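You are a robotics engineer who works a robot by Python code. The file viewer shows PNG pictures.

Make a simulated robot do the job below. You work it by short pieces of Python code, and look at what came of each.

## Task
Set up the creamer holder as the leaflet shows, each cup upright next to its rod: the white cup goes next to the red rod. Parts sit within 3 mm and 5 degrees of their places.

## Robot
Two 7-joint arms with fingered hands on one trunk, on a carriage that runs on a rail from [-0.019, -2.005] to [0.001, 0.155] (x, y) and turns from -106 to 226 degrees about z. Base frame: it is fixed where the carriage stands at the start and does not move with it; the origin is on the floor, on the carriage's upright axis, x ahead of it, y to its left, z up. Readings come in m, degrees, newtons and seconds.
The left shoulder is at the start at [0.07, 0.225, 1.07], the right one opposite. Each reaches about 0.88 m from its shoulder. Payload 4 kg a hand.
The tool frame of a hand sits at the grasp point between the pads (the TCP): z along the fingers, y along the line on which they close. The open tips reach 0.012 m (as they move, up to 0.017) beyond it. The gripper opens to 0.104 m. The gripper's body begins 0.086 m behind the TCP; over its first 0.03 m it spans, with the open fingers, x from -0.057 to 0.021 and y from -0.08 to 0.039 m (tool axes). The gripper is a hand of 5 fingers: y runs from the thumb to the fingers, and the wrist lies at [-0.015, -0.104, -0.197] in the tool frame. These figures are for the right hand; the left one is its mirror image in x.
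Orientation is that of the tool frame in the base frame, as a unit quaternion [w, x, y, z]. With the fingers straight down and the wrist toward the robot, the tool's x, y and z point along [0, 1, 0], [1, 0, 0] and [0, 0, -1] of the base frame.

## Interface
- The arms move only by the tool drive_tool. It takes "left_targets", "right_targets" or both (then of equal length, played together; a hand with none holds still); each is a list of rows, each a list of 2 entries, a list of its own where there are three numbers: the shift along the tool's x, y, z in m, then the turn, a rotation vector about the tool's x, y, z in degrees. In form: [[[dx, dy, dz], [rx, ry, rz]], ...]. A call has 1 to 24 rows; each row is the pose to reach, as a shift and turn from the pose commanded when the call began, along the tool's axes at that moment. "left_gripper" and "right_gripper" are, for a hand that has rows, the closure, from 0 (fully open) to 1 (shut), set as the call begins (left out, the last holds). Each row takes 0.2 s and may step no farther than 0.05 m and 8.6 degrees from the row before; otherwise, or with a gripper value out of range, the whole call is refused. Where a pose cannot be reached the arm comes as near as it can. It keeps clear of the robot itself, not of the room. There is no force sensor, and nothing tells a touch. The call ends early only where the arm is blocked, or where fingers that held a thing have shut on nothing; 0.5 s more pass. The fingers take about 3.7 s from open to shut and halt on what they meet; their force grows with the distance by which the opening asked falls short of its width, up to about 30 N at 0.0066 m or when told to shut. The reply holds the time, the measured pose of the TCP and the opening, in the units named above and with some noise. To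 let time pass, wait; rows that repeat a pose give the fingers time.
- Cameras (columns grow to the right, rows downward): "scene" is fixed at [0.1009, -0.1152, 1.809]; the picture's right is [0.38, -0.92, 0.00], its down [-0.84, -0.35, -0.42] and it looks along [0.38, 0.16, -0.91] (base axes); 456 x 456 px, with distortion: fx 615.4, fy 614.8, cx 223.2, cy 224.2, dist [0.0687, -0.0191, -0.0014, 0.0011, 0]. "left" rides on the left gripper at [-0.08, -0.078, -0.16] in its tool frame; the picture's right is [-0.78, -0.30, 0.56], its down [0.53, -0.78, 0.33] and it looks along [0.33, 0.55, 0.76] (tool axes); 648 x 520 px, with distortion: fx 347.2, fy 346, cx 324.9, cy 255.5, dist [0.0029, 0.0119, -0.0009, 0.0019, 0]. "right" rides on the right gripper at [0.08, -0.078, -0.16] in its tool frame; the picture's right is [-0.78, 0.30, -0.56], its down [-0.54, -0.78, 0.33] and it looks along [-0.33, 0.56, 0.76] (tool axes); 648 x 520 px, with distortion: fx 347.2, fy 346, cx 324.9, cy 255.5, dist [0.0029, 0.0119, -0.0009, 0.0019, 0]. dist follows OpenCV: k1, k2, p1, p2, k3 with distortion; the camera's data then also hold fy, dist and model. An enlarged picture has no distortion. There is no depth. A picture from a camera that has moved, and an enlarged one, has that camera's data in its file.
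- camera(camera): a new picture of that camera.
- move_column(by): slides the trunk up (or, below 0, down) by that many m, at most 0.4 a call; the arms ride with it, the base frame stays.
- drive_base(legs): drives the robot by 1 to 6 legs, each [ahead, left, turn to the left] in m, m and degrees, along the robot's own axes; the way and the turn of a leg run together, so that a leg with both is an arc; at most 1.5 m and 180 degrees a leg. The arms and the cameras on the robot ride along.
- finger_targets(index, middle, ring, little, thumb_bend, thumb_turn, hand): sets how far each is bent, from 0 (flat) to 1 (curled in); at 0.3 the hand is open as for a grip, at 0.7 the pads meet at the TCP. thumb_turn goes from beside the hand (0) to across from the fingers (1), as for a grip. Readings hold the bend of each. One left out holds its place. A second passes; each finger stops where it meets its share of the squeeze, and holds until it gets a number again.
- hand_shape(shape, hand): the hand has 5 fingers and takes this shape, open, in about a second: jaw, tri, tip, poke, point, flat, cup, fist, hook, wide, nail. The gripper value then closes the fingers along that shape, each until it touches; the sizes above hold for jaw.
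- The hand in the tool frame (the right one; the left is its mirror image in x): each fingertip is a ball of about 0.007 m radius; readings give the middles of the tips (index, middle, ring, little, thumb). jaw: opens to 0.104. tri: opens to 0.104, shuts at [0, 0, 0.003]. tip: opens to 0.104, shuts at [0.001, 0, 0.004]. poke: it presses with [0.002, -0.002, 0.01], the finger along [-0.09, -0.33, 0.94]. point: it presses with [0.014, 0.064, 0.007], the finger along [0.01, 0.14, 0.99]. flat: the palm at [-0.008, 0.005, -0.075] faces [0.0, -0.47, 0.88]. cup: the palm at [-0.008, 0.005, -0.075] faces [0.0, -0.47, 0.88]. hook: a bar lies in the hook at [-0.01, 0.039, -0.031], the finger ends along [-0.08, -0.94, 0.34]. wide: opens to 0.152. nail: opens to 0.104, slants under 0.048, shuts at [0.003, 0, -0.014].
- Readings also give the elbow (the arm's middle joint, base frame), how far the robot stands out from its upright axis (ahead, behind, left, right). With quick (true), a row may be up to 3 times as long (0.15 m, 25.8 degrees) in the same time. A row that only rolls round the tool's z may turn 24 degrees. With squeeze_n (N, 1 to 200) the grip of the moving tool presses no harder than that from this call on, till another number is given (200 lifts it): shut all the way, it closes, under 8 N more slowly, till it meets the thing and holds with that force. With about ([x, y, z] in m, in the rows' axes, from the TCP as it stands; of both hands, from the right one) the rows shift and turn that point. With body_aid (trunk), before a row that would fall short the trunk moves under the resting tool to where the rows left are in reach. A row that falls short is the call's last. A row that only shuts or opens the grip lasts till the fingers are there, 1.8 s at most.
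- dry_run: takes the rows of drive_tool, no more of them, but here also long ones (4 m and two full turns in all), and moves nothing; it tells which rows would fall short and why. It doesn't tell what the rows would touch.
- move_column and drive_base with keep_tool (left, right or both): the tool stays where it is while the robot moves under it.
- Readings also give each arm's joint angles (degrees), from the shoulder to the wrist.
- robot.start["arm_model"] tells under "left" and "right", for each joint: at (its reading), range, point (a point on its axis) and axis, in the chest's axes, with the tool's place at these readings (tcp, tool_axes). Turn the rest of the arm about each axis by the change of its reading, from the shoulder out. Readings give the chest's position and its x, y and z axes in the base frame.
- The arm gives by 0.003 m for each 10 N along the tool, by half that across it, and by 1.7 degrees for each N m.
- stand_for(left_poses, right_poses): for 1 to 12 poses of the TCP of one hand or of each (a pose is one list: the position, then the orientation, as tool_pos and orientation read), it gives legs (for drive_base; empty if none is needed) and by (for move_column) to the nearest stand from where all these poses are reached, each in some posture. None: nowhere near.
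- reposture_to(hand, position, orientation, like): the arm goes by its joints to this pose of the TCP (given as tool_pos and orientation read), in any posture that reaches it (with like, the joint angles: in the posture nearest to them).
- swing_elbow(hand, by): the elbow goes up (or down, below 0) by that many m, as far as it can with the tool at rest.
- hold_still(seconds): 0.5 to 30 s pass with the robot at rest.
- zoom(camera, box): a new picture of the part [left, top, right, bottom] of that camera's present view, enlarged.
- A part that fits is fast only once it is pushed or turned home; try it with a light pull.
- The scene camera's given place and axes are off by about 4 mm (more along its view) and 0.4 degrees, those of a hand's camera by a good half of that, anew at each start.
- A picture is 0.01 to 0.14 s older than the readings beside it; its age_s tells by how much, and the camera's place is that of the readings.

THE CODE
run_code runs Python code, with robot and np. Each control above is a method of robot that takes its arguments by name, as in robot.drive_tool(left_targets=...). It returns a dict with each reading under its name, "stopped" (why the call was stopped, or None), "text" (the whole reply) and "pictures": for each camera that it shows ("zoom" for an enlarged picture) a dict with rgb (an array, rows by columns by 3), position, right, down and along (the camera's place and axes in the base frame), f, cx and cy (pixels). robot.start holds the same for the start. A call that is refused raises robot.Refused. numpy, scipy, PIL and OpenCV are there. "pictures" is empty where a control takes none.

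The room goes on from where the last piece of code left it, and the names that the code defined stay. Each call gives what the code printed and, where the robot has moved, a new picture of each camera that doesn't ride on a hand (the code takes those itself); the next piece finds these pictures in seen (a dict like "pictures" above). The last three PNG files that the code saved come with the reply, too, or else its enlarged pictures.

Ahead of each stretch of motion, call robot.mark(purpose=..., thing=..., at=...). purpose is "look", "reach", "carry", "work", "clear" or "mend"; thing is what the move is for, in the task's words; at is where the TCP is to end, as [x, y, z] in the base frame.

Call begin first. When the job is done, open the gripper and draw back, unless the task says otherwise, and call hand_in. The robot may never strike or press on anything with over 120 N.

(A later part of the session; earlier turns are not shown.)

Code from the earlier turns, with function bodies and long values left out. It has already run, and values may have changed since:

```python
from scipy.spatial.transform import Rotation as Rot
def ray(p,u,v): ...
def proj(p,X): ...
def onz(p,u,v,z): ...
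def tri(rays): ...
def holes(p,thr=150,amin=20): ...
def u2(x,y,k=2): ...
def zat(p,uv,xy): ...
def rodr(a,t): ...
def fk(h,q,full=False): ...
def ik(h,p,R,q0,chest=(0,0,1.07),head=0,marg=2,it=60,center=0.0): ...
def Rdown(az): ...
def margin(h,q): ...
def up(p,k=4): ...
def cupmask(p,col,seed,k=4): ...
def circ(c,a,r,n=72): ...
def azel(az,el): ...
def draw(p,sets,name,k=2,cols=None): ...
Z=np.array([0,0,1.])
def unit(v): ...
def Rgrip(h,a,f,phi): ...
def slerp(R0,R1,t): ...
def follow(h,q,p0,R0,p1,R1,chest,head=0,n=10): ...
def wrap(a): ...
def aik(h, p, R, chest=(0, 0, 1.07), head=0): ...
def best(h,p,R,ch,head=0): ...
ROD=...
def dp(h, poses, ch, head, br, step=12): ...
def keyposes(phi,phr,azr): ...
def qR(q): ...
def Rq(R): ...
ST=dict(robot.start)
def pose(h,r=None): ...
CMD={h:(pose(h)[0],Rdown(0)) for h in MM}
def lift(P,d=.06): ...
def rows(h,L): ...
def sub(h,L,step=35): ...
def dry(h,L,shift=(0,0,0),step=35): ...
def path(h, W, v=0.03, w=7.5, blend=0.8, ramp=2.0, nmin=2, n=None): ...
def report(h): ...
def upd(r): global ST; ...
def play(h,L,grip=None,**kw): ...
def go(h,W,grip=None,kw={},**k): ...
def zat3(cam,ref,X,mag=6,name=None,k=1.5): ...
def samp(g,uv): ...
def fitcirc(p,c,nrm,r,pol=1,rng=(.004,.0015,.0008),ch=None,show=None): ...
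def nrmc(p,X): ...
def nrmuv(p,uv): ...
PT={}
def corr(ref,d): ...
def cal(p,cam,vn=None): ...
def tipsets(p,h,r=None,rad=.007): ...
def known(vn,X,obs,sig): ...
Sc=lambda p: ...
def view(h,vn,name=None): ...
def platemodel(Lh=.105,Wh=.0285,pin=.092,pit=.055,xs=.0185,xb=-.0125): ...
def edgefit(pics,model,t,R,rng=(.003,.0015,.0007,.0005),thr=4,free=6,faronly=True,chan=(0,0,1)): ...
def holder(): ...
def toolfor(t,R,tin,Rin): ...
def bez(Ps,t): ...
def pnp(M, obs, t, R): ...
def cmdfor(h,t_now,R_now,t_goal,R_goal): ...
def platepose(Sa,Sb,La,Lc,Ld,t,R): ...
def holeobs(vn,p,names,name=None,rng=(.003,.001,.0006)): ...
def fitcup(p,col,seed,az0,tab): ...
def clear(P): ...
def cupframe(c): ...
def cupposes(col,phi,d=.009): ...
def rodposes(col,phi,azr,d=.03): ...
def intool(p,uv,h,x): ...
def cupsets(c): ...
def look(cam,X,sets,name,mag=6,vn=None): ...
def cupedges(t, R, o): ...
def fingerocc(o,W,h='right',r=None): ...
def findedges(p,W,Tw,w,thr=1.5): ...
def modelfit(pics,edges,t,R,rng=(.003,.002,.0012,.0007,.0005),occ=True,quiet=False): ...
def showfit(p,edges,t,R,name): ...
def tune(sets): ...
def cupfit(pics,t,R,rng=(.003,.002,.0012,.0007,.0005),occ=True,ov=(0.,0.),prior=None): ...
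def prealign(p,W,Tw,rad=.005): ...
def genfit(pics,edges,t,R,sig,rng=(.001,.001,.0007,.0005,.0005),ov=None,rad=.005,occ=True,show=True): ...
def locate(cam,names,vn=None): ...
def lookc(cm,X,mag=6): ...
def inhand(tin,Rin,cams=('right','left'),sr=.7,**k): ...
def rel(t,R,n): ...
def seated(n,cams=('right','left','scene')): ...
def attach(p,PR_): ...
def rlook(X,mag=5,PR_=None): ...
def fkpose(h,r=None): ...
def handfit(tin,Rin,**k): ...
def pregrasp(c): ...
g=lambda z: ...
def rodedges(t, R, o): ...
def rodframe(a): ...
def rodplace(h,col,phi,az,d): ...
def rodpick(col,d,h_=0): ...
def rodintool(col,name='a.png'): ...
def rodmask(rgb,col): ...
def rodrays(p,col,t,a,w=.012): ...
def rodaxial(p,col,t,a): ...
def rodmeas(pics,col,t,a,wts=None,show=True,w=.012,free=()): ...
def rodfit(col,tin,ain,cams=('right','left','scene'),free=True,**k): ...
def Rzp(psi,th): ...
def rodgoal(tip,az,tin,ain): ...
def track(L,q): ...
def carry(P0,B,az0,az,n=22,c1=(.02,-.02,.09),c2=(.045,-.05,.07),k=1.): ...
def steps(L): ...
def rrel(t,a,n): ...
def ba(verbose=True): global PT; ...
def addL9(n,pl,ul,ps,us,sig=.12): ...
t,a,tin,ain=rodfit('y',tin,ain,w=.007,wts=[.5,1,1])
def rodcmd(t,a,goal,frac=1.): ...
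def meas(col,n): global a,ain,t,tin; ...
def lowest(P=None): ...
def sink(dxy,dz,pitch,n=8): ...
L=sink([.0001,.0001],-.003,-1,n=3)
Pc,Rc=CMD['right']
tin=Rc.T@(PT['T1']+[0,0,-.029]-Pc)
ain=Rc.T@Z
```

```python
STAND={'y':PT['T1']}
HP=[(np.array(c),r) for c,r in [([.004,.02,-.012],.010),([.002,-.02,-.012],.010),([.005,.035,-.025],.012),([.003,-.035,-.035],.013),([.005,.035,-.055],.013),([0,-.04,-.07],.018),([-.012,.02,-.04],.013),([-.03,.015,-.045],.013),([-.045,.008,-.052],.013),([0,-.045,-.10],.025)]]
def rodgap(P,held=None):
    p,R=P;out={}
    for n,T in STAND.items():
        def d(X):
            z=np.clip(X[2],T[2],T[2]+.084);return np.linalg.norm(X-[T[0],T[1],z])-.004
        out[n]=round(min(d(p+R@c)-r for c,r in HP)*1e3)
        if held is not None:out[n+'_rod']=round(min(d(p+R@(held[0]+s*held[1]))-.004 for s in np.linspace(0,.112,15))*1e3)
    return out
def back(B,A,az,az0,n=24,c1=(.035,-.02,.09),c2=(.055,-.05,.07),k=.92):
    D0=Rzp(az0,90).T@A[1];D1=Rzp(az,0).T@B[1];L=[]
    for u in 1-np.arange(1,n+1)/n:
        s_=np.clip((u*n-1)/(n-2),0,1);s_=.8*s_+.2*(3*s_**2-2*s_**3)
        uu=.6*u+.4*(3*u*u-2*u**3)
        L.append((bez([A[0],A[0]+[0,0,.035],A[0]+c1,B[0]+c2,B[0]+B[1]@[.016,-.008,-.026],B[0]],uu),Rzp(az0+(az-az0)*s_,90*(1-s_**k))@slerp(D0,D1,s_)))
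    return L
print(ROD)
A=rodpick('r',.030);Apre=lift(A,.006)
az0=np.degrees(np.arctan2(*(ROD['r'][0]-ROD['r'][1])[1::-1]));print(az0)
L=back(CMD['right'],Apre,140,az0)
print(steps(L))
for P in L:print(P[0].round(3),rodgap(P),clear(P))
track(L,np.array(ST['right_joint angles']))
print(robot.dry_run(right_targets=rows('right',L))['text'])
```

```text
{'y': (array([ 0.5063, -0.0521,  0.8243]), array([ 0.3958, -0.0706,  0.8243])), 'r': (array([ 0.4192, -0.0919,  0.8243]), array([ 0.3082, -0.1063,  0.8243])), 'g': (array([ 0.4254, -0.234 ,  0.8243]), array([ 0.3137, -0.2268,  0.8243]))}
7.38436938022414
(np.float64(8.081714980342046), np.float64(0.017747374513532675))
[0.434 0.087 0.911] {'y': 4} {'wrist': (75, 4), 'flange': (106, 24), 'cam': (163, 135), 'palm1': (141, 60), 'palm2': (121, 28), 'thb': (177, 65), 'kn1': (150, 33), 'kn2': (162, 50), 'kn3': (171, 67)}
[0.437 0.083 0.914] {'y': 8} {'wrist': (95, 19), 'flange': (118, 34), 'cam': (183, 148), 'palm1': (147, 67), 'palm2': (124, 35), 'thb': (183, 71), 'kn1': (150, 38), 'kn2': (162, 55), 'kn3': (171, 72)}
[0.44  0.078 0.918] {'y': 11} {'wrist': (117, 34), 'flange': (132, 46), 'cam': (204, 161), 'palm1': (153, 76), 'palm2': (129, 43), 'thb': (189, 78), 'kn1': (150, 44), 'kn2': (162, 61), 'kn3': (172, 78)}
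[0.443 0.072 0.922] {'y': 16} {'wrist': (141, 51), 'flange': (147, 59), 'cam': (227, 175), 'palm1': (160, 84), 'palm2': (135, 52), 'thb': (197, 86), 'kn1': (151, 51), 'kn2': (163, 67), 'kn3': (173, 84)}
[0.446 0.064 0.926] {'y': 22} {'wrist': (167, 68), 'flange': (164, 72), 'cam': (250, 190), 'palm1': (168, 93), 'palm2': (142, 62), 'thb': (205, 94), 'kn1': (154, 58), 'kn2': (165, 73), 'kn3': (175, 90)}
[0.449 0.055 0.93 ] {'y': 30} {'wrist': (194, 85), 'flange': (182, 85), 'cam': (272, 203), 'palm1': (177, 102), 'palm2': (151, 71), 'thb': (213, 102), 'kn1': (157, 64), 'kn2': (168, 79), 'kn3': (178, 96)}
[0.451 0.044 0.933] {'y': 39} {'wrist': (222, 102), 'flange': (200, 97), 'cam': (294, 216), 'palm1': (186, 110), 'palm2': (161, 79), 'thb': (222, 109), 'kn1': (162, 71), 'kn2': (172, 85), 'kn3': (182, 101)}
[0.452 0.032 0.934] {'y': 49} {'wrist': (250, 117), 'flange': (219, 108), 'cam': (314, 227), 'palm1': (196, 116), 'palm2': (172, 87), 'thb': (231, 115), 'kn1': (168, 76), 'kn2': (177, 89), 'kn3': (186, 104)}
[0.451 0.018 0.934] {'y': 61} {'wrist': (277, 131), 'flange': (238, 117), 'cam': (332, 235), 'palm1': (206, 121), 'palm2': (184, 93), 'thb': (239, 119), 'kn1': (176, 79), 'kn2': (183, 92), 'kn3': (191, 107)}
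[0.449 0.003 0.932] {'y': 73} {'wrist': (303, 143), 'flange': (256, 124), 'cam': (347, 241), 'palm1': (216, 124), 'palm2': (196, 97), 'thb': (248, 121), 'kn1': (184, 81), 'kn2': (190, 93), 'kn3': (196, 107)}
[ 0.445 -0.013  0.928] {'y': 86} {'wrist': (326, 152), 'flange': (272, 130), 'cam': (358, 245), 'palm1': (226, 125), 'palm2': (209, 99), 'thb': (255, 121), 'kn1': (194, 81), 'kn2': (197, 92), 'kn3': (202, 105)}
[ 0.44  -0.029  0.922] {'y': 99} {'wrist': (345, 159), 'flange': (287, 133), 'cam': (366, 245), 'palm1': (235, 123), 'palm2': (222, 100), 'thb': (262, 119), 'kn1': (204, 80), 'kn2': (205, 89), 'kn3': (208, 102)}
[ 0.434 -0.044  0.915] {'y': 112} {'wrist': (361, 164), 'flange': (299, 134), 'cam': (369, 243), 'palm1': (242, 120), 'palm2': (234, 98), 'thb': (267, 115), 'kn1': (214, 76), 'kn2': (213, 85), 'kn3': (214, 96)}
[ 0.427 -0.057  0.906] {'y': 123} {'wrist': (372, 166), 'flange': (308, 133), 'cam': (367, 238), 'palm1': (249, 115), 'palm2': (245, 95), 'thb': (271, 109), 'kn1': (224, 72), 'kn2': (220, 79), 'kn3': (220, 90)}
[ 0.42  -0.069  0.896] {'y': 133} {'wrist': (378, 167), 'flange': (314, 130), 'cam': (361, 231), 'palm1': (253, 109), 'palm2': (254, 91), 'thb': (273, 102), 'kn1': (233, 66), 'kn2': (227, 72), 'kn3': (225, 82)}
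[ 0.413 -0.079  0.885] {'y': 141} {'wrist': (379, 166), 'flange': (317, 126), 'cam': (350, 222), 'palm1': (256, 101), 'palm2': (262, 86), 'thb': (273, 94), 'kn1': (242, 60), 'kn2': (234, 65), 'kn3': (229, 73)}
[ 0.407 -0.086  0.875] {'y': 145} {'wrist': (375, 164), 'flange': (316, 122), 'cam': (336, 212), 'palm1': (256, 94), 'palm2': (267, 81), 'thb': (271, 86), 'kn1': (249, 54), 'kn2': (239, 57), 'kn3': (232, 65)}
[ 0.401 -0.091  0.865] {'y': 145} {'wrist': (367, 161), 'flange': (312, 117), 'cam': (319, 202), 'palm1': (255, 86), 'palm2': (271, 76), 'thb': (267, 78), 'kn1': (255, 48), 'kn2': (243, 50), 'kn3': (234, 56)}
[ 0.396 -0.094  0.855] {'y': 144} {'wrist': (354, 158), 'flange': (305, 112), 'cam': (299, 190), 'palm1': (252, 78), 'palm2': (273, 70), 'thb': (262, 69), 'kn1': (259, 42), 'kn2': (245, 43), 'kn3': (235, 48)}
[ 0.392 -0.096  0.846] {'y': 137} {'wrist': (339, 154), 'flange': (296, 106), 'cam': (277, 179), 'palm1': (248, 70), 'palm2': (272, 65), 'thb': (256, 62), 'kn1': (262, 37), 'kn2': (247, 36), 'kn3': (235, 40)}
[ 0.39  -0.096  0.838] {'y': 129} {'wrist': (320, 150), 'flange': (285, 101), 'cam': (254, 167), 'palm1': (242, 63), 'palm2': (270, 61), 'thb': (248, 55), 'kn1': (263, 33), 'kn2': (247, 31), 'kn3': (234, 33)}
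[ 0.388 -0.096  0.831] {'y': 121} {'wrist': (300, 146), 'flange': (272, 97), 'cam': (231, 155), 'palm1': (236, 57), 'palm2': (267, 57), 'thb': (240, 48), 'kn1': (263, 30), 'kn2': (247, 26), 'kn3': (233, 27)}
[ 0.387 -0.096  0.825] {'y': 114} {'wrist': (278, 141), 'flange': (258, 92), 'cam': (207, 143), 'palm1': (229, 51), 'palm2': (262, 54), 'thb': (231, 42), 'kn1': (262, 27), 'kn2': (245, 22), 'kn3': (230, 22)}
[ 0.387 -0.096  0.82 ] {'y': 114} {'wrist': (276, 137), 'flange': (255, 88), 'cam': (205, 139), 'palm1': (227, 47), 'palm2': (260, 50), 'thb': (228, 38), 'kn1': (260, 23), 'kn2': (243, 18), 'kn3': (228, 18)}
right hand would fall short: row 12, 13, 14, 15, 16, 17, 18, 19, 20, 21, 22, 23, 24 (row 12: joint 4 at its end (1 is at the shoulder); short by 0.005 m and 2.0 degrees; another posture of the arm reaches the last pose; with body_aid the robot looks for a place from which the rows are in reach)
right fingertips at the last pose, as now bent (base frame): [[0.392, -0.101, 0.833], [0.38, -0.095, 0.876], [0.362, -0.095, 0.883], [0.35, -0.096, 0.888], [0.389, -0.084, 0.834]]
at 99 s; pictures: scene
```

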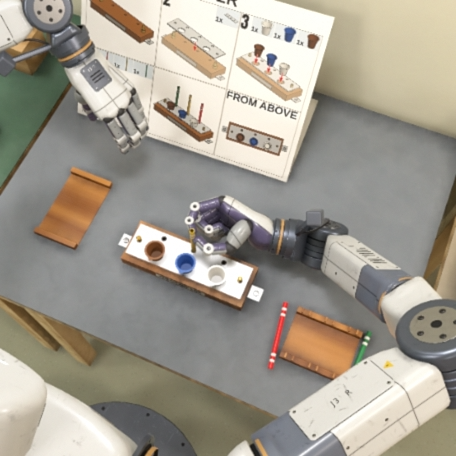

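```python
np.set_printoptions(linewidth=200)
print(track(L,np.array(ST['right_joint angles'])))
am=robot.start['arm_model']['right'];print(am)
print(ST['trunk travel left (down, up)'],ST['robot x, y, heading'])
sh=np.array([.07,-.225+.1317,1.07])
for p,R in L:
    w=p+R@[-.015,-.104,-.197];print(w.round(3),np.linalg.norm(w-sh).round(3))
```

```text
[[  97.   38. -135.   92. -146.  -65.  -50.    1.    0.   35.  -29.  109.]
 [  99.   42. -136.   97. -146.  -59.  -52.    6.    0.   33.  -31.  110.]
 [ 102.   46. -136.  102. -145.  -52.  -55.    7.    0.   32.  -33.  111.]
 [ 105.   50. -137.  107. -144.  -44.  -57.    8.    0.   30.  -34.  112.]
 [ 108.   54. -137.  112. -143.  -36.  -59.    8.    0.   28.  -36.  113.]
 [ 111.   59. -137.  117. -142.  -27.  -61.    9.    0.   25.  -38.  113.]
 [ 114.   64. -137.  122. -141.  -17.  -63.   10.    0.   23.  -39.  113.]
 [ 116.   69. -136.  127. -140.   -6.  -64.   11.    0.   20.  -40.  112.]
 [ 116.   74. -132.  132. -140.    5.  -65.   11.    0.   18.  -42.  111.]
 [ 115.   78. -129.  137. -143.   17.  -62.   11.    0.   16.  -42.  110.]
 [ 115.   80. -127.  142. -146.   28.  -59.   11.    0.   14.  -43.  110.]
 [ 116.   81. -126.  143. -147.   39.  -56.   11.   27.   14.  -43.  109.]
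 [ 117.   81. -126.  143. -148.   50.  -53.   11.   63.   14.  -43.  109.]
 [ 117.   79. -126.  143. -148.   61.  -48.   11.   91.   15.  -42.  110.]
 [ 116.   76. -126.  143. -147.   72.  -43.   11.  106.   17.  -42.  111.]
 [ 115.   70. -125.  143. -144.   82.  -36.   10.  107.   20.  -41.  112.]
 [ 114.   62. -124.  143. -139.   91.  -28.    8.   94.   23.  -39.  113.]
 [ 112.   56. -122.  143. -132.   97.  -22.    7.   71.   27.  -36.  114.]
 [ 110.   50. -121.  143. -124.  101.  -16.    8.   43.   29.  -34.  114.]
 [ 108.   46. -119.  143. -117.  104.  -12.    7.   12.   31.  -33.  114.]
 [ 106.   43. -118.  140. -110.  106.   -9.    7.    0.   32.  -31.  114.]
 [ 105.   41. -117.  136. -104.  106.   -8.    6.    0.   33.  -30.  113.]
 [ 104.   40. -116.  131.  -98.  107.   -7.    6.    0.   34.  -30.  113.]
 [ 103.   39. -116.  131.  -99.  107.   -7.    1.    0.   34.  -29.  113.]]
{'at': [99.72, 49.71, -49.56, 93.88, -106.89, 109.24, -144.93], 'range': [[-66.0, 170.0], [-23.0, 147.0], [-147.0, 147.0], [2.0, 144.0], [-164.0, 164.0], [-115.0, 115.0], [-172.0, 172.0]], 'point': [[0.07, -0.155, 0.0], [0.07, -0.225, 0.0], [0.135, -0.3028, 0.0111], [0.296, -0.4745, 0.0519], [0.3522, -0.4335, 0.1296], [0.4432, -0.3154, 0.2881], [0.4763, -0.3153, 0.2442]], 'axis': [[0.0, -1.0, 0.0], [0.1688, 0.0, -0.9856], [0.6374, -0.7627, 0.1092], [-0.6161, -0.4195, 0.6667], [0.4184, 0.5428, 0.7282], [-0.4595, 0.8181, -0.3457], [0.6017, 0.0005, -0.7987]], 'slides': [False, False, False, False, False, False, False], 'tcp': [0.5476, -0.3003, 0.0908], 'tool_axes': [[-0.0007, 1.0, 0.0], [1.0, 0.0007, -0.0001], [-0.0001, 0.0, -1.0]]}
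[-0.569, 0.371] [0.0005, 0.1297, -0.5]
[ 0.518 -0.119  0.885] 0.486
[ 0.504 -0.13   0.899] 0.468
[ 0.487 -0.14   0.915] 0.448
[ 0.469 -0.15   0.932] 0.426
[ 0.449 -0.158  0.949] 0.403
[ 0.428 -0.164  0.966] 0.379
[ 0.405 -0.168  0.983] 0.354
[ 0.382 -0.17   0.998] 0.329
[ 0.359 -0.17   1.012] 0.304
[ 0.336 -0.167  1.023] 0.28
[ 0.315 -0.161  1.033] 0.257
[ 0.296 -0.152  1.04 ] 0.235
[ 0.28  -0.141  1.045] 0.217
[ 0.269 -0.126  1.047] 0.203
[ 0.262 -0.11   1.048] 0.194
[ 0.26  -0.093  1.047] 0.191
[ 0.262 -0.074  1.045] 0.195
[ 0.27  -0.056  1.042] 0.205
[ 0.282 -0.039  1.038] 0.221
[ 0.297 -0.024  1.034] 0.24
[ 0.315 -0.011  1.03 ] 0.262
[ 0.336 -0.001  1.026] 0.285
[0.359 0.005 1.022] 0.309
[0.359 0.005 1.017] 0.31
at 99 s; pictures: none, as the robot has not moved
```

```python
import itertools
SH=np.array([.07,-.225+.1317,1.07])
def wdist(L):return min(np.linalg.norm(p+R@[-.015,-.104,-.197]-SH) for p,R in L)
def plen(L,P0):
    P=np.array([P0[0]]+[p for p,_ in L]);return np.linalg.norm(np.diff(P,axis=0),axis=1).sum()
def back(B,A,az,az0,n=24,c1=(.035,-.02,.09),c2=(.055,-.05,.07),k=.92,e=1.):
    D0=Rzp(az0,90).T@A[1];D1=Rzp(az,0).T@B[1];L=[]
    for u in 1-np.arange(1,n+1)/n:
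        s_=np.clip((u*n-2)/(n-2.5),0,1);s_=.85*s_+.15*(3*s_**2-2*s_**3)
        uu=(.7*u+.3*(3*u*u-2*u**3))**e
        L.append((bez([A[0],A[0]+[0,0,.04],A[0]+c1,B[0]+c2,B[0]+B[1]@[.012,-.008,-.028],B[0]],uu),Rzp(az0+(az-az0)*s_,90*(1-s_**k))@slerp(D0,D1,s_)))
    return L
res=[]
for x1,x2,k in itertools.product(np.arange(.06,.26,.02),np.arange(.03,.16,.02),(1,1.2,1.4,1.6)):
    L=back(CMD['right'],Apre,140,az0,c1=(x1,.02,.06),c2=(x2,-.05,.03),k=k)
    if wdist(L)>.275 and steps(L)[0]<8.55:res.append((plen(L,CMD['right']),x1,x2,k,wdist(L),steps(L)[0]))
res.sort();print(np.array(res[:8]))
_,x1,x2,k,*_=res[0]
L=back(CMD['right'],Apre,140,az0,c1=(x1,.02,.06),c2=(x2,-.05,.03),k=k)
T=track(L,np.array(ST['right_joint angles']))
for P,q in zip(L,T):c=clear(P);print(P[0].round(3),rodgap(P),min(v[0] for v in c.values()),min(v[1] for v in c.values()),q)
print(robot.dry_run(right_targets=rows('right',L))['text'])
```

```text
[[0.2927 0.2    0.05   1.4    0.279  8.4726]
 [0.2928 0.18   0.07   1.4    0.277  8.4726]
 [0.2933 0.22   0.03   1.4    0.2802 8.4726]
 [0.3007 0.2    0.07   1.4    0.2838 8.4726]
 [0.3009 0.22   0.05   1.2    0.2769 8.2996]
 [0.3009 0.22   0.05   1.4    0.2857 8.4726]
 [0.3011 0.18   0.09   1.4    0.2816 8.4726]
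 [0.3017 0.24   0.03   1.2    0.2791 8.2996]]
[0.435 0.086 0.91 ] {'y': 5} 86 13 [  98.   40. -136.   95. -146.  -61.  -52.    4.    0.   34.  -30.  110.]
[0.438 0.082 0.912] {'y': 8} 111 33 [ 102.   44. -136.  100. -146.  -53.  -54.    8.    0.   32.  -32.  111.]
[0.442 0.077 0.914] {'y': 12} 132 45 [ 106.   48. -137.  106. -146.  -44.  -57.    9.    0.   30.  -34.  113.]
[0.447 0.071 0.916] {'y': 16} 137 51 [ 110.   52. -138.  111. -145.  -34.  -58.   10.    0.   28.  -35.  114.]
[0.453 0.064 0.917] {'y': 22} 143 57 [ 113.   55. -139.  116. -145.  -24.  -60.   10.    0.   27.  -36.  114.]
[0.46  0.055 0.918] {'y': 28} 148 62 [ 117.   58. -139.  121. -144.  -13.  -61.   11.    0.   25.  -38.  115.]
[0.467 0.046 0.917] {'y': 36} 148 67 [ 119.   61. -138.  125. -143.   -2.  -61.   11.    0.   23.  -38.  115.]
[0.474 0.035 0.916] {'y': 45} 149 71 [ 120.   62. -136.  129. -143.   10.  -61.   12.    0.   23.  -39.  115.]
[0.48  0.023 0.914] {'y': 55} 151 73 [ 122.   63. -134.  132. -143.   22.  -58.   12.    0.   22.  -39.  115.]
[0.486 0.01  0.91 ] {'y': 66} 153 75 [ 123.   61. -134.  134. -143.   33.  -55.   11.    0.   23.  -38.  116.]
[ 0.489 -0.003  0.906] {'y': 76} 156 75 [ 124.   59. -133.  136. -141.   43.  -52.   10.    0.   23.  -38.  117.]
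[ 0.49  -0.016  0.9  ] {'y': 84} 159 75 [ 125.   56. -133.  137. -139.   52.  -48.    9.    0.   25.  -37.  118.]
[ 0.488 -0.03   0.894] {'y': 91} 161 73 [ 126.   52. -133.  137. -135.   61.  -44.    8.    0.   26.  -35.  119.]
[ 0.484 -0.042  0.888] {'y': 97} 164 71 [ 126.   48. -133.  137. -131.   68.  -40.    7.    0.   27.  -34.  120.]
[ 0.476 -0.054  0.881] {'y': 102} 170 67 [ 126.   45. -132.  137. -125.   74.  -36.    6.    0.   28.  -32.  121.]
[ 0.466 -0.065  0.874] {'y': 106} 178 63 [ 125.   41. -132.  136. -120.   80.  -32.    6.    0.   29.  -31.  122.]
[ 0.454 -0.074  0.866] {'y': 106} 187 58 [ 124.   39. -132.  136. -114.   84.  -28.    6.    0.   30.  -29.  122.]
[ 0.44  -0.081  0.859] {'y': 106} 196 52 [ 123.   37. -131.  135. -109.   87.  -24.    5.    0.   31.  -28.  122.]
[ 0.426 -0.086  0.852] {'y': 107} 206 47 [ 122.   35. -131.  134. -104.   90.  -20.    5.    0.   32.  -28.  122.]
[ 0.414 -0.091  0.845] {'y': 108} 215 41 [ 121.   34. -130.  133.  -99.   92.  -16.    5.    0.   33.  -27.  121.]
[ 0.402 -0.093  0.839] {'y': 110} 212 36 [ 119.   33. -130.  131.  -95.   93.  -12.    4.    0.   33.  -26.  121.]
[ 0.394 -0.095  0.832] {'y': 111} 204 30 [ 118.   32. -130.  130.  -91.   94.   -8.    4.    0.   34.  -26.  120.]
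[ 0.389 -0.096  0.826] {'y': 114} 206 23 [ 117.   32. -131.  131.  -92.   93.   -6.    1.    0.   34.  -26.  120.]
[ 0.387 -0.096  0.82 ] {'y': 114} 205 18 [ 117.   32. -131.  131.  -93.   93.   -6.    1.    0.   34.  -26.  120.]
every row is in reach
right fingertips at the last pose, as now bent (base frame): [[0.392, -0.101, 0.833], [0.38, -0.095, 0.876], [0.362, -0.095, 0.883], [0.35, -0.096, 0.888], [0.389, -0.084, 0.834]]
at 99 s; pictures: scene
```

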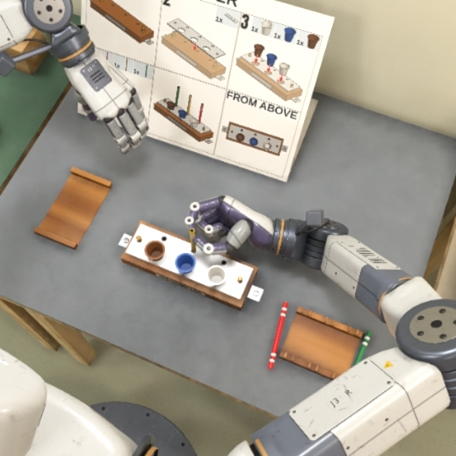

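```python
def back(B,A,az,az0,n=24,c1=(.035,-.02,.09),c2=(.055,-.05,.07),k=.92,e=1.):
    D0=Rzp(az0,90).T@A[1];D1=Rzp(az,0).T@B[1];L=[]
    for u in 1-np.arange(1,n+1)/n:
        s_=np.clip((u*n-2)/(n-2.5),0,1);s_=.85*s_+.15*(3*s_**2-2*s_**3)
        uu=(.7*u+.3*(3*u*u-2*u**3))**e
        L.append((bez([A[0],A[0]+[-.005,0,.06],A[0]+c1,B[0]+c2,B[0]+B[1]@[.012,-.010,-.028],B[0]],uu),Rzp(az0+(az-az0)*s_,90*(1-s_**k))@slerp(D0,D1,s_)))
    return L
A=rodpick('r',.030);A=(A[0]+[0,.001,0],A[1]);Apre=lift(A,.007)
L=back(CMD['right'],Apre,140,az0,c1=(.21,.02,.07),c2=(.05,-.05,.03),k=1.4)
print(steps(L),wdist(L))
for p,R in L[:5]:print('rod in tool',(R.T@(np.r_[PT['T1'][:2],p[2]]-p)*1e3).round(1))
txt=robot.dry_run(right_targets=rows('right',L))['text'];print(txt)
assert txt.startswith('every row')
robot.mark(purpose='clear',thing='yellow rod',at=CMD['right'][0].tolist())
play('right',[CMD['right']],grip=1-.020/.104)
meas('y','T1')
```

```text
(np.float64(8.472561152704847), np.float64(0.017352879701790776)) 0.28111211972302264
rod in tool [ 0.1 -2.6 -4.2]
rod in tool [ 0.2 -1.5  1.1]
rod in tool [ 1.6 -1.9  7.4]
rod in tool [ 4.6 -3.9 14.5]
rod in tool [ 9.3 -8.  21.8]
every row is in reach
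right fingertips at the last pose, as now bent (base frame): [[0.392, -0.1, 0.834], [0.379, -0.094, 0.877], [0.362, -0.094, 0.884], [0.35, -0.095, 0.889], [0.389, -0.083, 0.835]]
right t 100.3 stopped: None | pos [0.4319 0.0889 0.908 ] err mm [-0.1 -1.  -0.7] deg [-0.1   0.22  0.4 ] gap 0.0205 
  q [96.5, 37.6, -135.2, 92.0, -146.3, -65.3, -49.9] elbow [0.3482, -0.2908, 1.092] chest [0.0011, 0.1317, 1.0746] 
  bend [0.72, 0.94, 0.96, 0.98, 0.5, 1.0] tips [[0.0027, 0.0173, -0.014], [-0.0078, -0.0043, -0.0481], [-0.0251, -0.0075, -0.0562], [-0.0354, -0.0094, -0.0645], [0.0028, -0.0177, -0.0146]]
  view0 n=32 z 68..112 width 7.58 res 0.04 bands [-0.01 -0.  ] off [-0.8 -0.4 -0.3]
  view1 n=68 z 39..112 width 7.48 res 0.03 bands [-0.03  0.  ] off [-0.  0. -0.]
  view2 n=14 z 23..114 width 7.97 res 0.06 bands [0.07] off [ 0. -0.  0.]
tip in tool [-81.6356  -8.0373 -10.5846] axis [0.9987 0.0471 0.0213] at pinch [ 3.     -4.0468 -8.7778]
TIP rel hole [  0.4    0.68 -27.98] tilt deg [-0.12 -0.54]
at 100 s; pictures: scene, a.png, b.png, c.png
```

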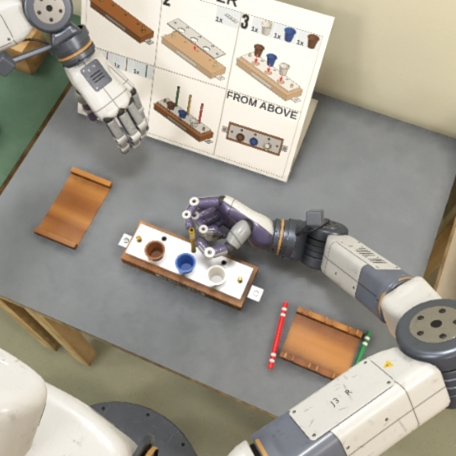

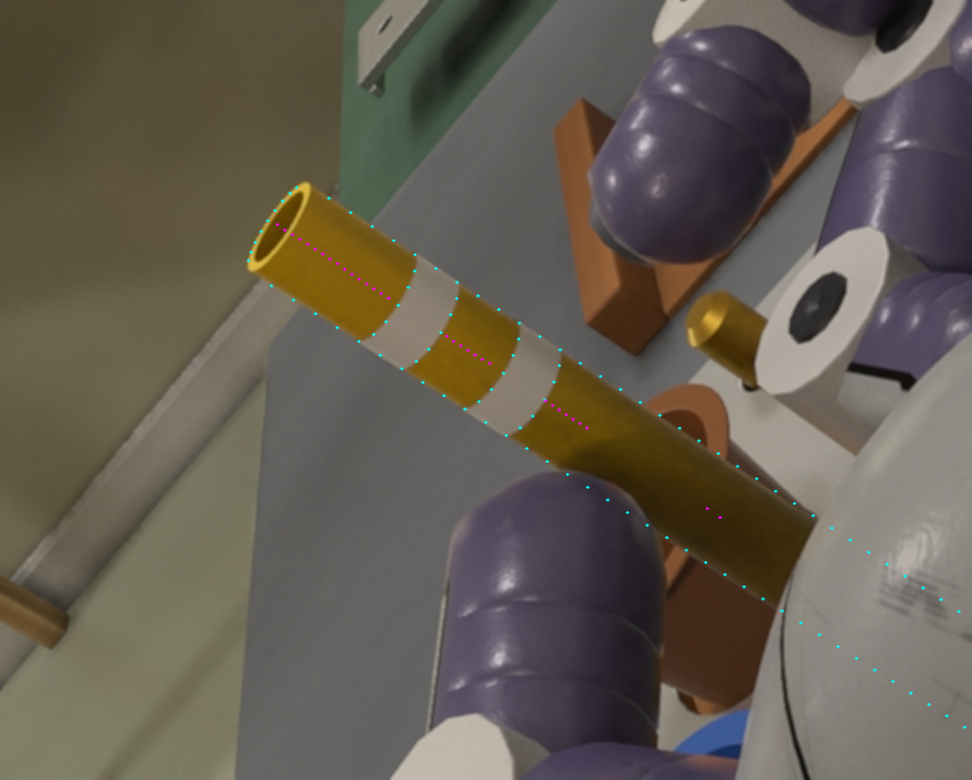

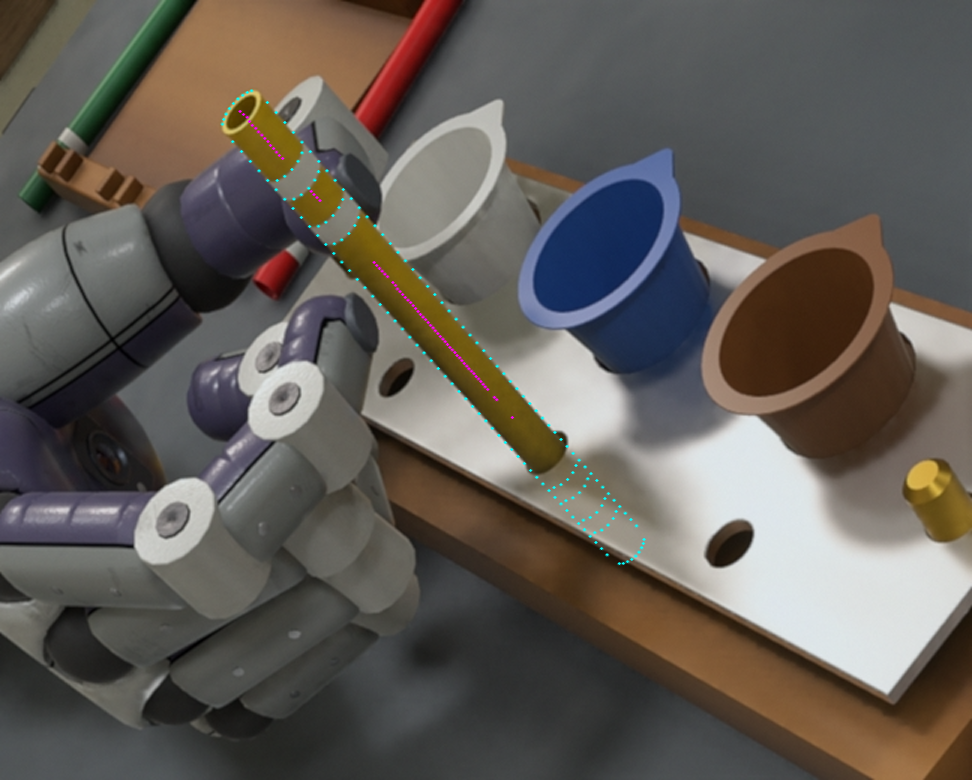

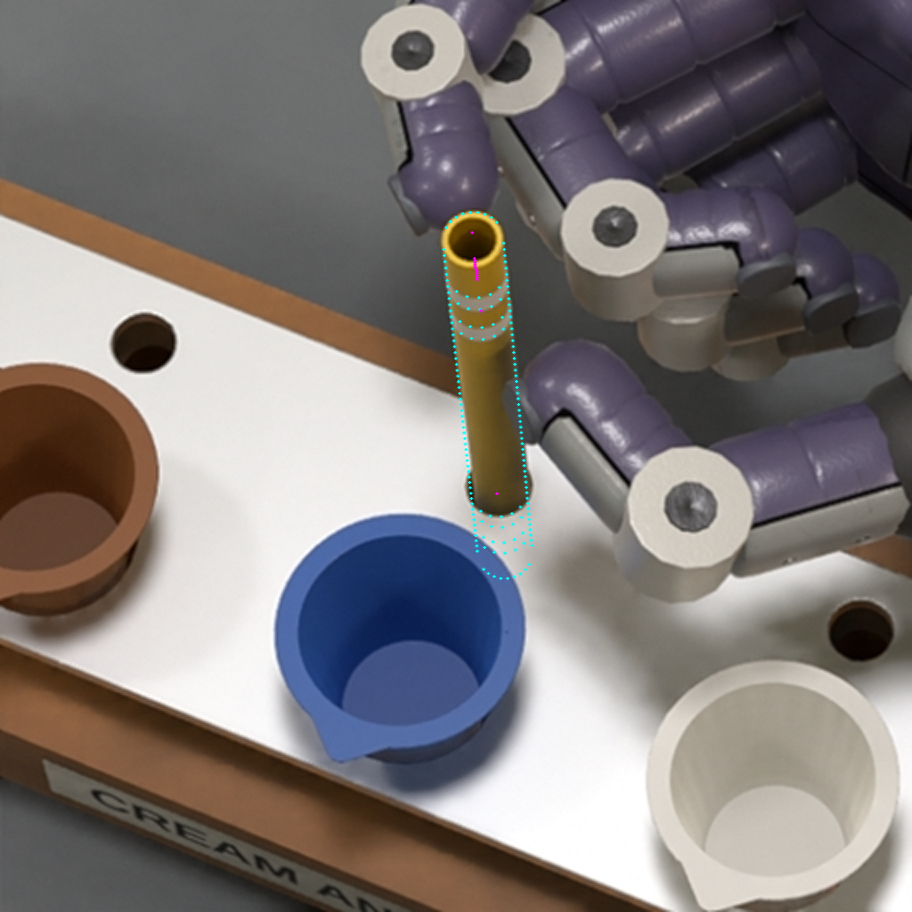

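```python
robot.mark(purpose='reach',thing='red rod',at=A[0].tolist())
play('right',L)
pp=rodintool('r')
for cm,nm,mg in(('left','b.png',5),('scene','c.png',5)):
    q_=lookc(cm,A[0]+[0,0,.012],mg);draw(q_,[np.array(ROD['r'])],nm,1.6)
```

```text
right t 105.6 stopped: None | pos [ 0.3879 -0.0959  0.8208] err mm [ 1.  -0.8 -0.3] deg [-0.12  0.11  0.07] gap 0.0205 
  q [108.1, 36.8, -121.6, 130.9, -96.4, 102.1, -6.7] elbow [0.3407, -0.2827, 1.1528] chest [0.0014, 0.1316, 1.0744] 
  bend [0.72, 0.93, 0.95, 0.97, 0.5, 1.0] tips [[0.0027, 0.0173, -0.014], [-0.008, -0.0032, -0.0469], [-0.0251, -0.0075, -0.0562], [-0.0373, -0.0079, -0.061], [0.0028, -0.0177, -0.0146]]
fit n [71] med {0: 0.08, 2: 0.03, 3: 0.06} oval [ 0. -0.] cam off [[-0.0, 0.0, -0.0]]
top in tool [32.4149  0.9834 -4.4797] axis [0.9997 0.0133 0.0191] at pinch [ 2.6     0.5868 -5.0487] implied tool err [ 0.0527 -0.049  -1.2126]
at 106 s; pictures: scene, a.png, b.png, c.png
```

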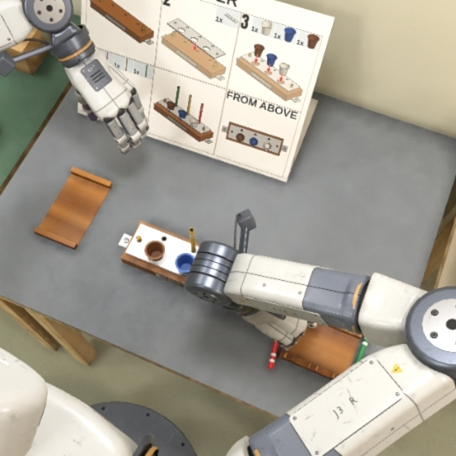

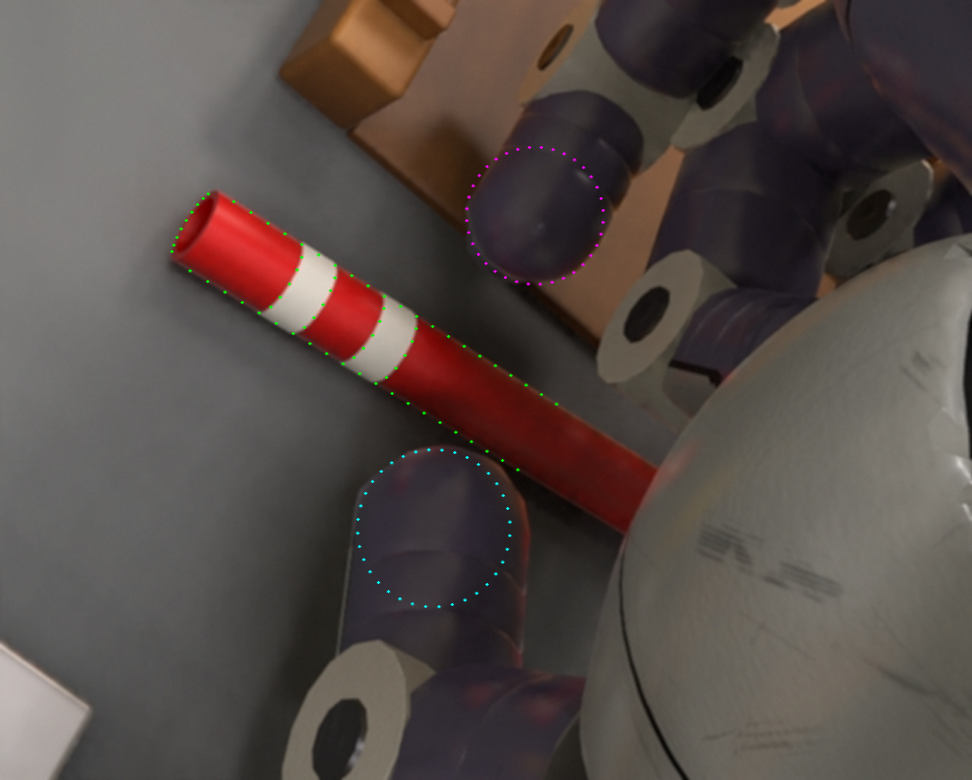

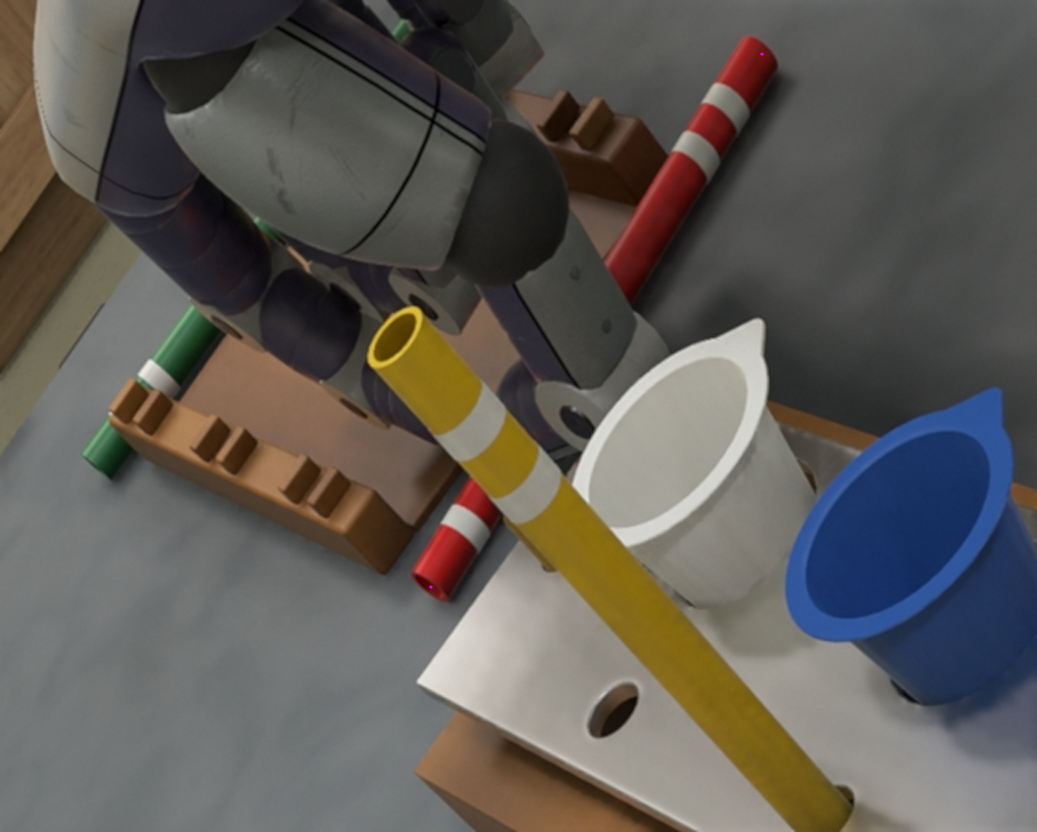

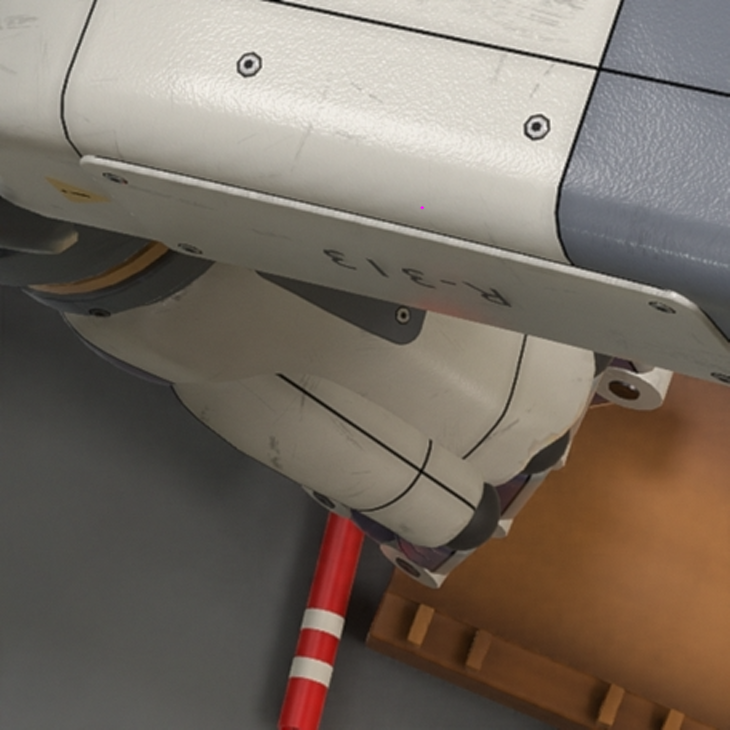

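```python
P=CMD['right']
play('right',[lift(P,-.002),lift(P,-.005),lift(P,-.0067)],grip=1-.0165/.104)
pp=rodintool('r')
play('right',[CMD['right']],grip=1.0,squeeze_n=5)
pp=rodintool('r','b.png')
```

```text
right t 106.6 stopped: None | pos [ 0.3874 -0.0957  0.8137] err mm [ 0.5 -0.6 -0.7] deg [-0.12  0.11  0.18] gap 0.0156 
  q [107.2, 36.6, -122.1, 130.6, -97.3, 101.8, -6.3] elbow [0.3457, -0.285, 1.1475] chest [0.0012, 0.1318, 1.0744] 
  bend [0.74, 0.93, 0.95, 0.96, 0.5, 1.0] tips [[0.0033, 0.0146, -0.0143], [-0.0079, -0.0039, -0.0487], [-0.0251, -0.0075, -0.0562], [-0.0362, -0.0077, -0.0618], [0.0032, -0.0157, -0.015]]
fit n [71] med {0: 0.07, 2: 0.03, 3: 0.06} oval [-0.  0.] cam off [[-0.0, 0.0, -0.0]]
top in tool [ 32.4809   1.13   -10.9429] axis [0.9997 0.0123 0.0192] at pinch [  2.6      0.7614 -11.5178] implied tool err [-0.0376  0.0095 -0.9759]
right t 108.0 stopped: None | pos [ 0.3874 -0.0958  0.8135] err mm [ 0.5 -0.7 -0.9] deg [-0.12  0.11  0.18] gap 0.0037 
  q [107.2, 36.6, -122.1, 130.6, -97.4, 101.7, -6.4] elbow [0.3457, -0.285, 1.1475] chest [0.001, 0.1317, 1.0744] 
  bend [0.76, 0.96, 0.97, 0.98, 0.5, 1.0] tips [[0.004, 0.0066, -0.0143], [-0.0076, -0.0035, -0.0511], [-0.025, -0.0075, -0.059], [-0.0358, -0.0086, -0.0656], [0.0015, -0.0112, -0.0162]]
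fit n [66] med {0: 0.1, 2: 0.03, 3: 0.07} oval [0. 0.] cam off [[0.0, 0.0, 0.0]]
top in tool [ 32.428   -3.102  -10.8331] axis [ 0.9993 -0.0336  0.0168] at pinch [  2.6     -2.0991 -11.334 ] implied tool err [ 0.5724 -4.1784 -0.8583]
at 108 s; pictures: scene, a.png, b.png
```

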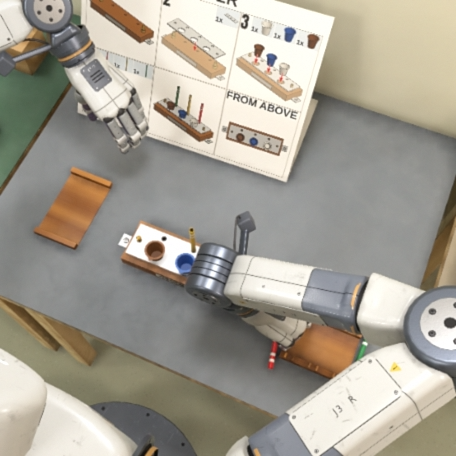

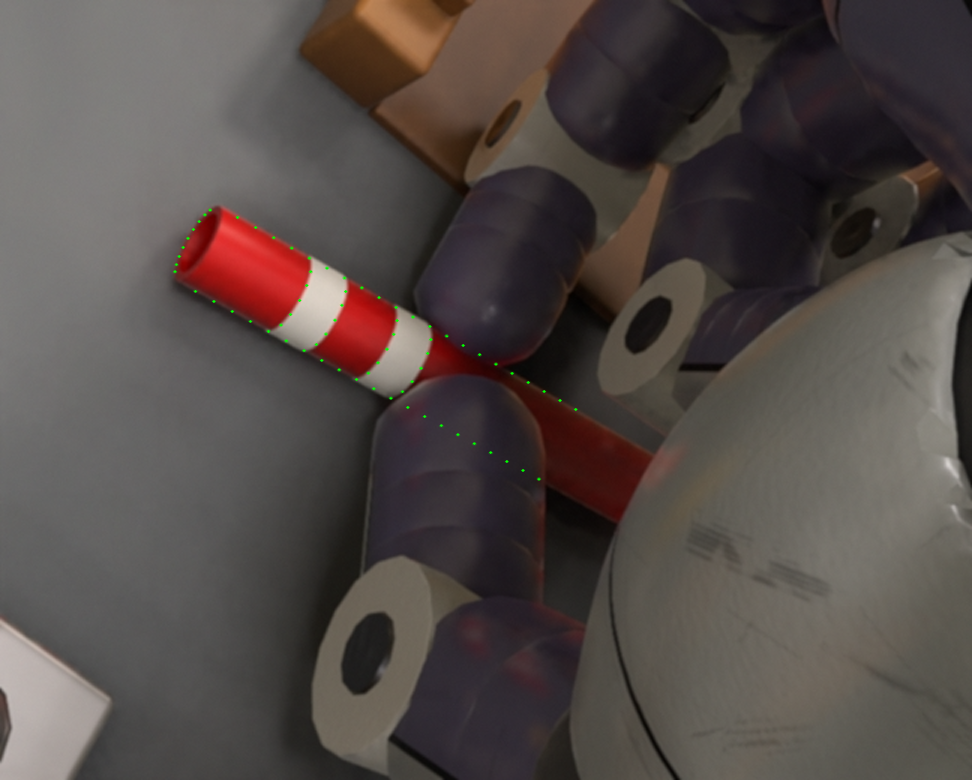

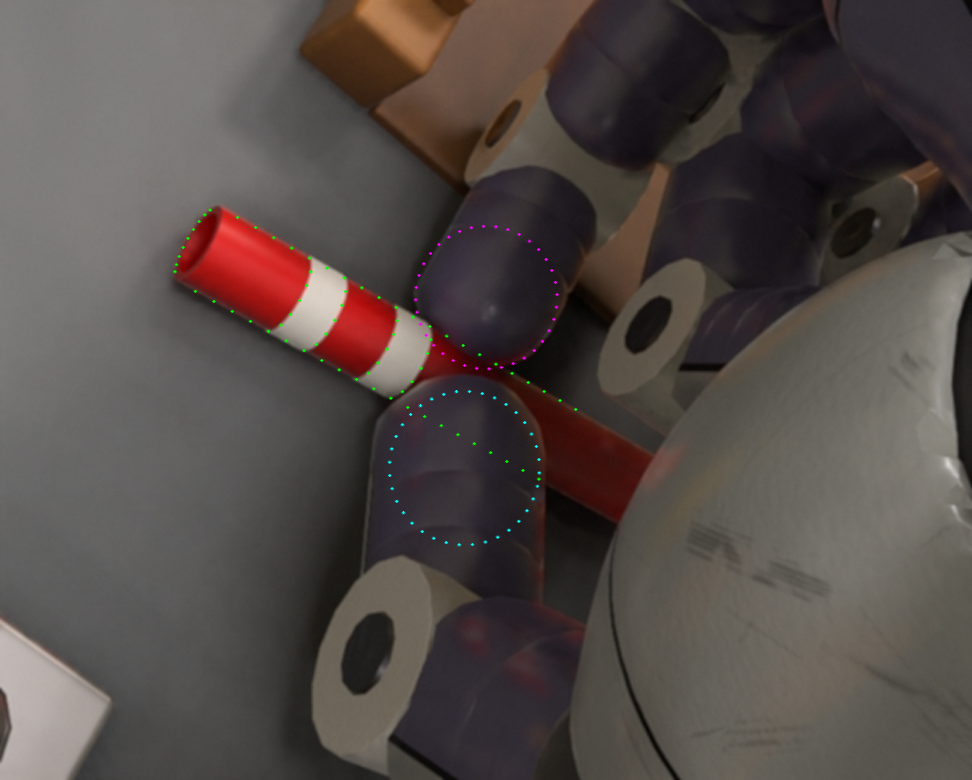

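```python
P=CMD['right']
Bq=rodgoal(PT['T2']+[0,0,-.028],140,np.array([-.0794,0,-.012]),np.array([1.,0,0]))
robot.mark(purpose='carry',thing='red rod',at=Bq[0].tolist())
play('right',[lift(P,d) for d in(.004,.011,.019,.027,.035)])
ain=unit(np.array([.9993,-.0336,.0168]));tin=np.array([.03243,-.0031,-.0108])-.112*ain
t,a,tin,ain=rodfit('r',tin,ain,w=.012,wts=[1,1,1])
```

```text
right t 109.4 stopped: None | pos [ 0.3879 -0.097   0.8487] err mm [ 1.  -1.9 -0.7] deg [-0.12  0.11  0.18] gap 0.0029 
  q [112.3, 37.6, -119.9, 131.7, -92.2, 103.5, -8.5] elbow [0.332, -0.2895, 1.1728] chest [0.0011, 0.1316, 1.0744] 
  bend [0.76, 0.99, 1.0, 1.0, 0.5, 1.0] tips [[0.004, 0.0066, -0.0143], [-0.0074, -0.0028, -0.0557], [-0.0247, -0.0053, -0.0638], [-0.0365, -0.0066, -0.0689], [0.0026, -0.0111, -0.016]]
  view0 n=34 z 61..112 width 7.72 res 0.04 bands [ 0.01 -0.01] off [ 0.3 -0.3 -0.1]
  view1 n=51 z 1..111 width 7.60 res 0.03 bands [-0.19 -0.14  0.1 ] off [-0.  0. -0.]
  view2 n=45 z 0..41 width 7.67 res 0.04 bands [0.09 0.02] off [ 0. -0.  0.]
tip in tool [-79.0744  -0.3028 -13.2695] axis [ 0.9992 -0.0187  0.0352] at pinch [  3.      -1.8369 -10.3804]
at 109 s; pictures: scene, a.png, b.png, c.png
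```

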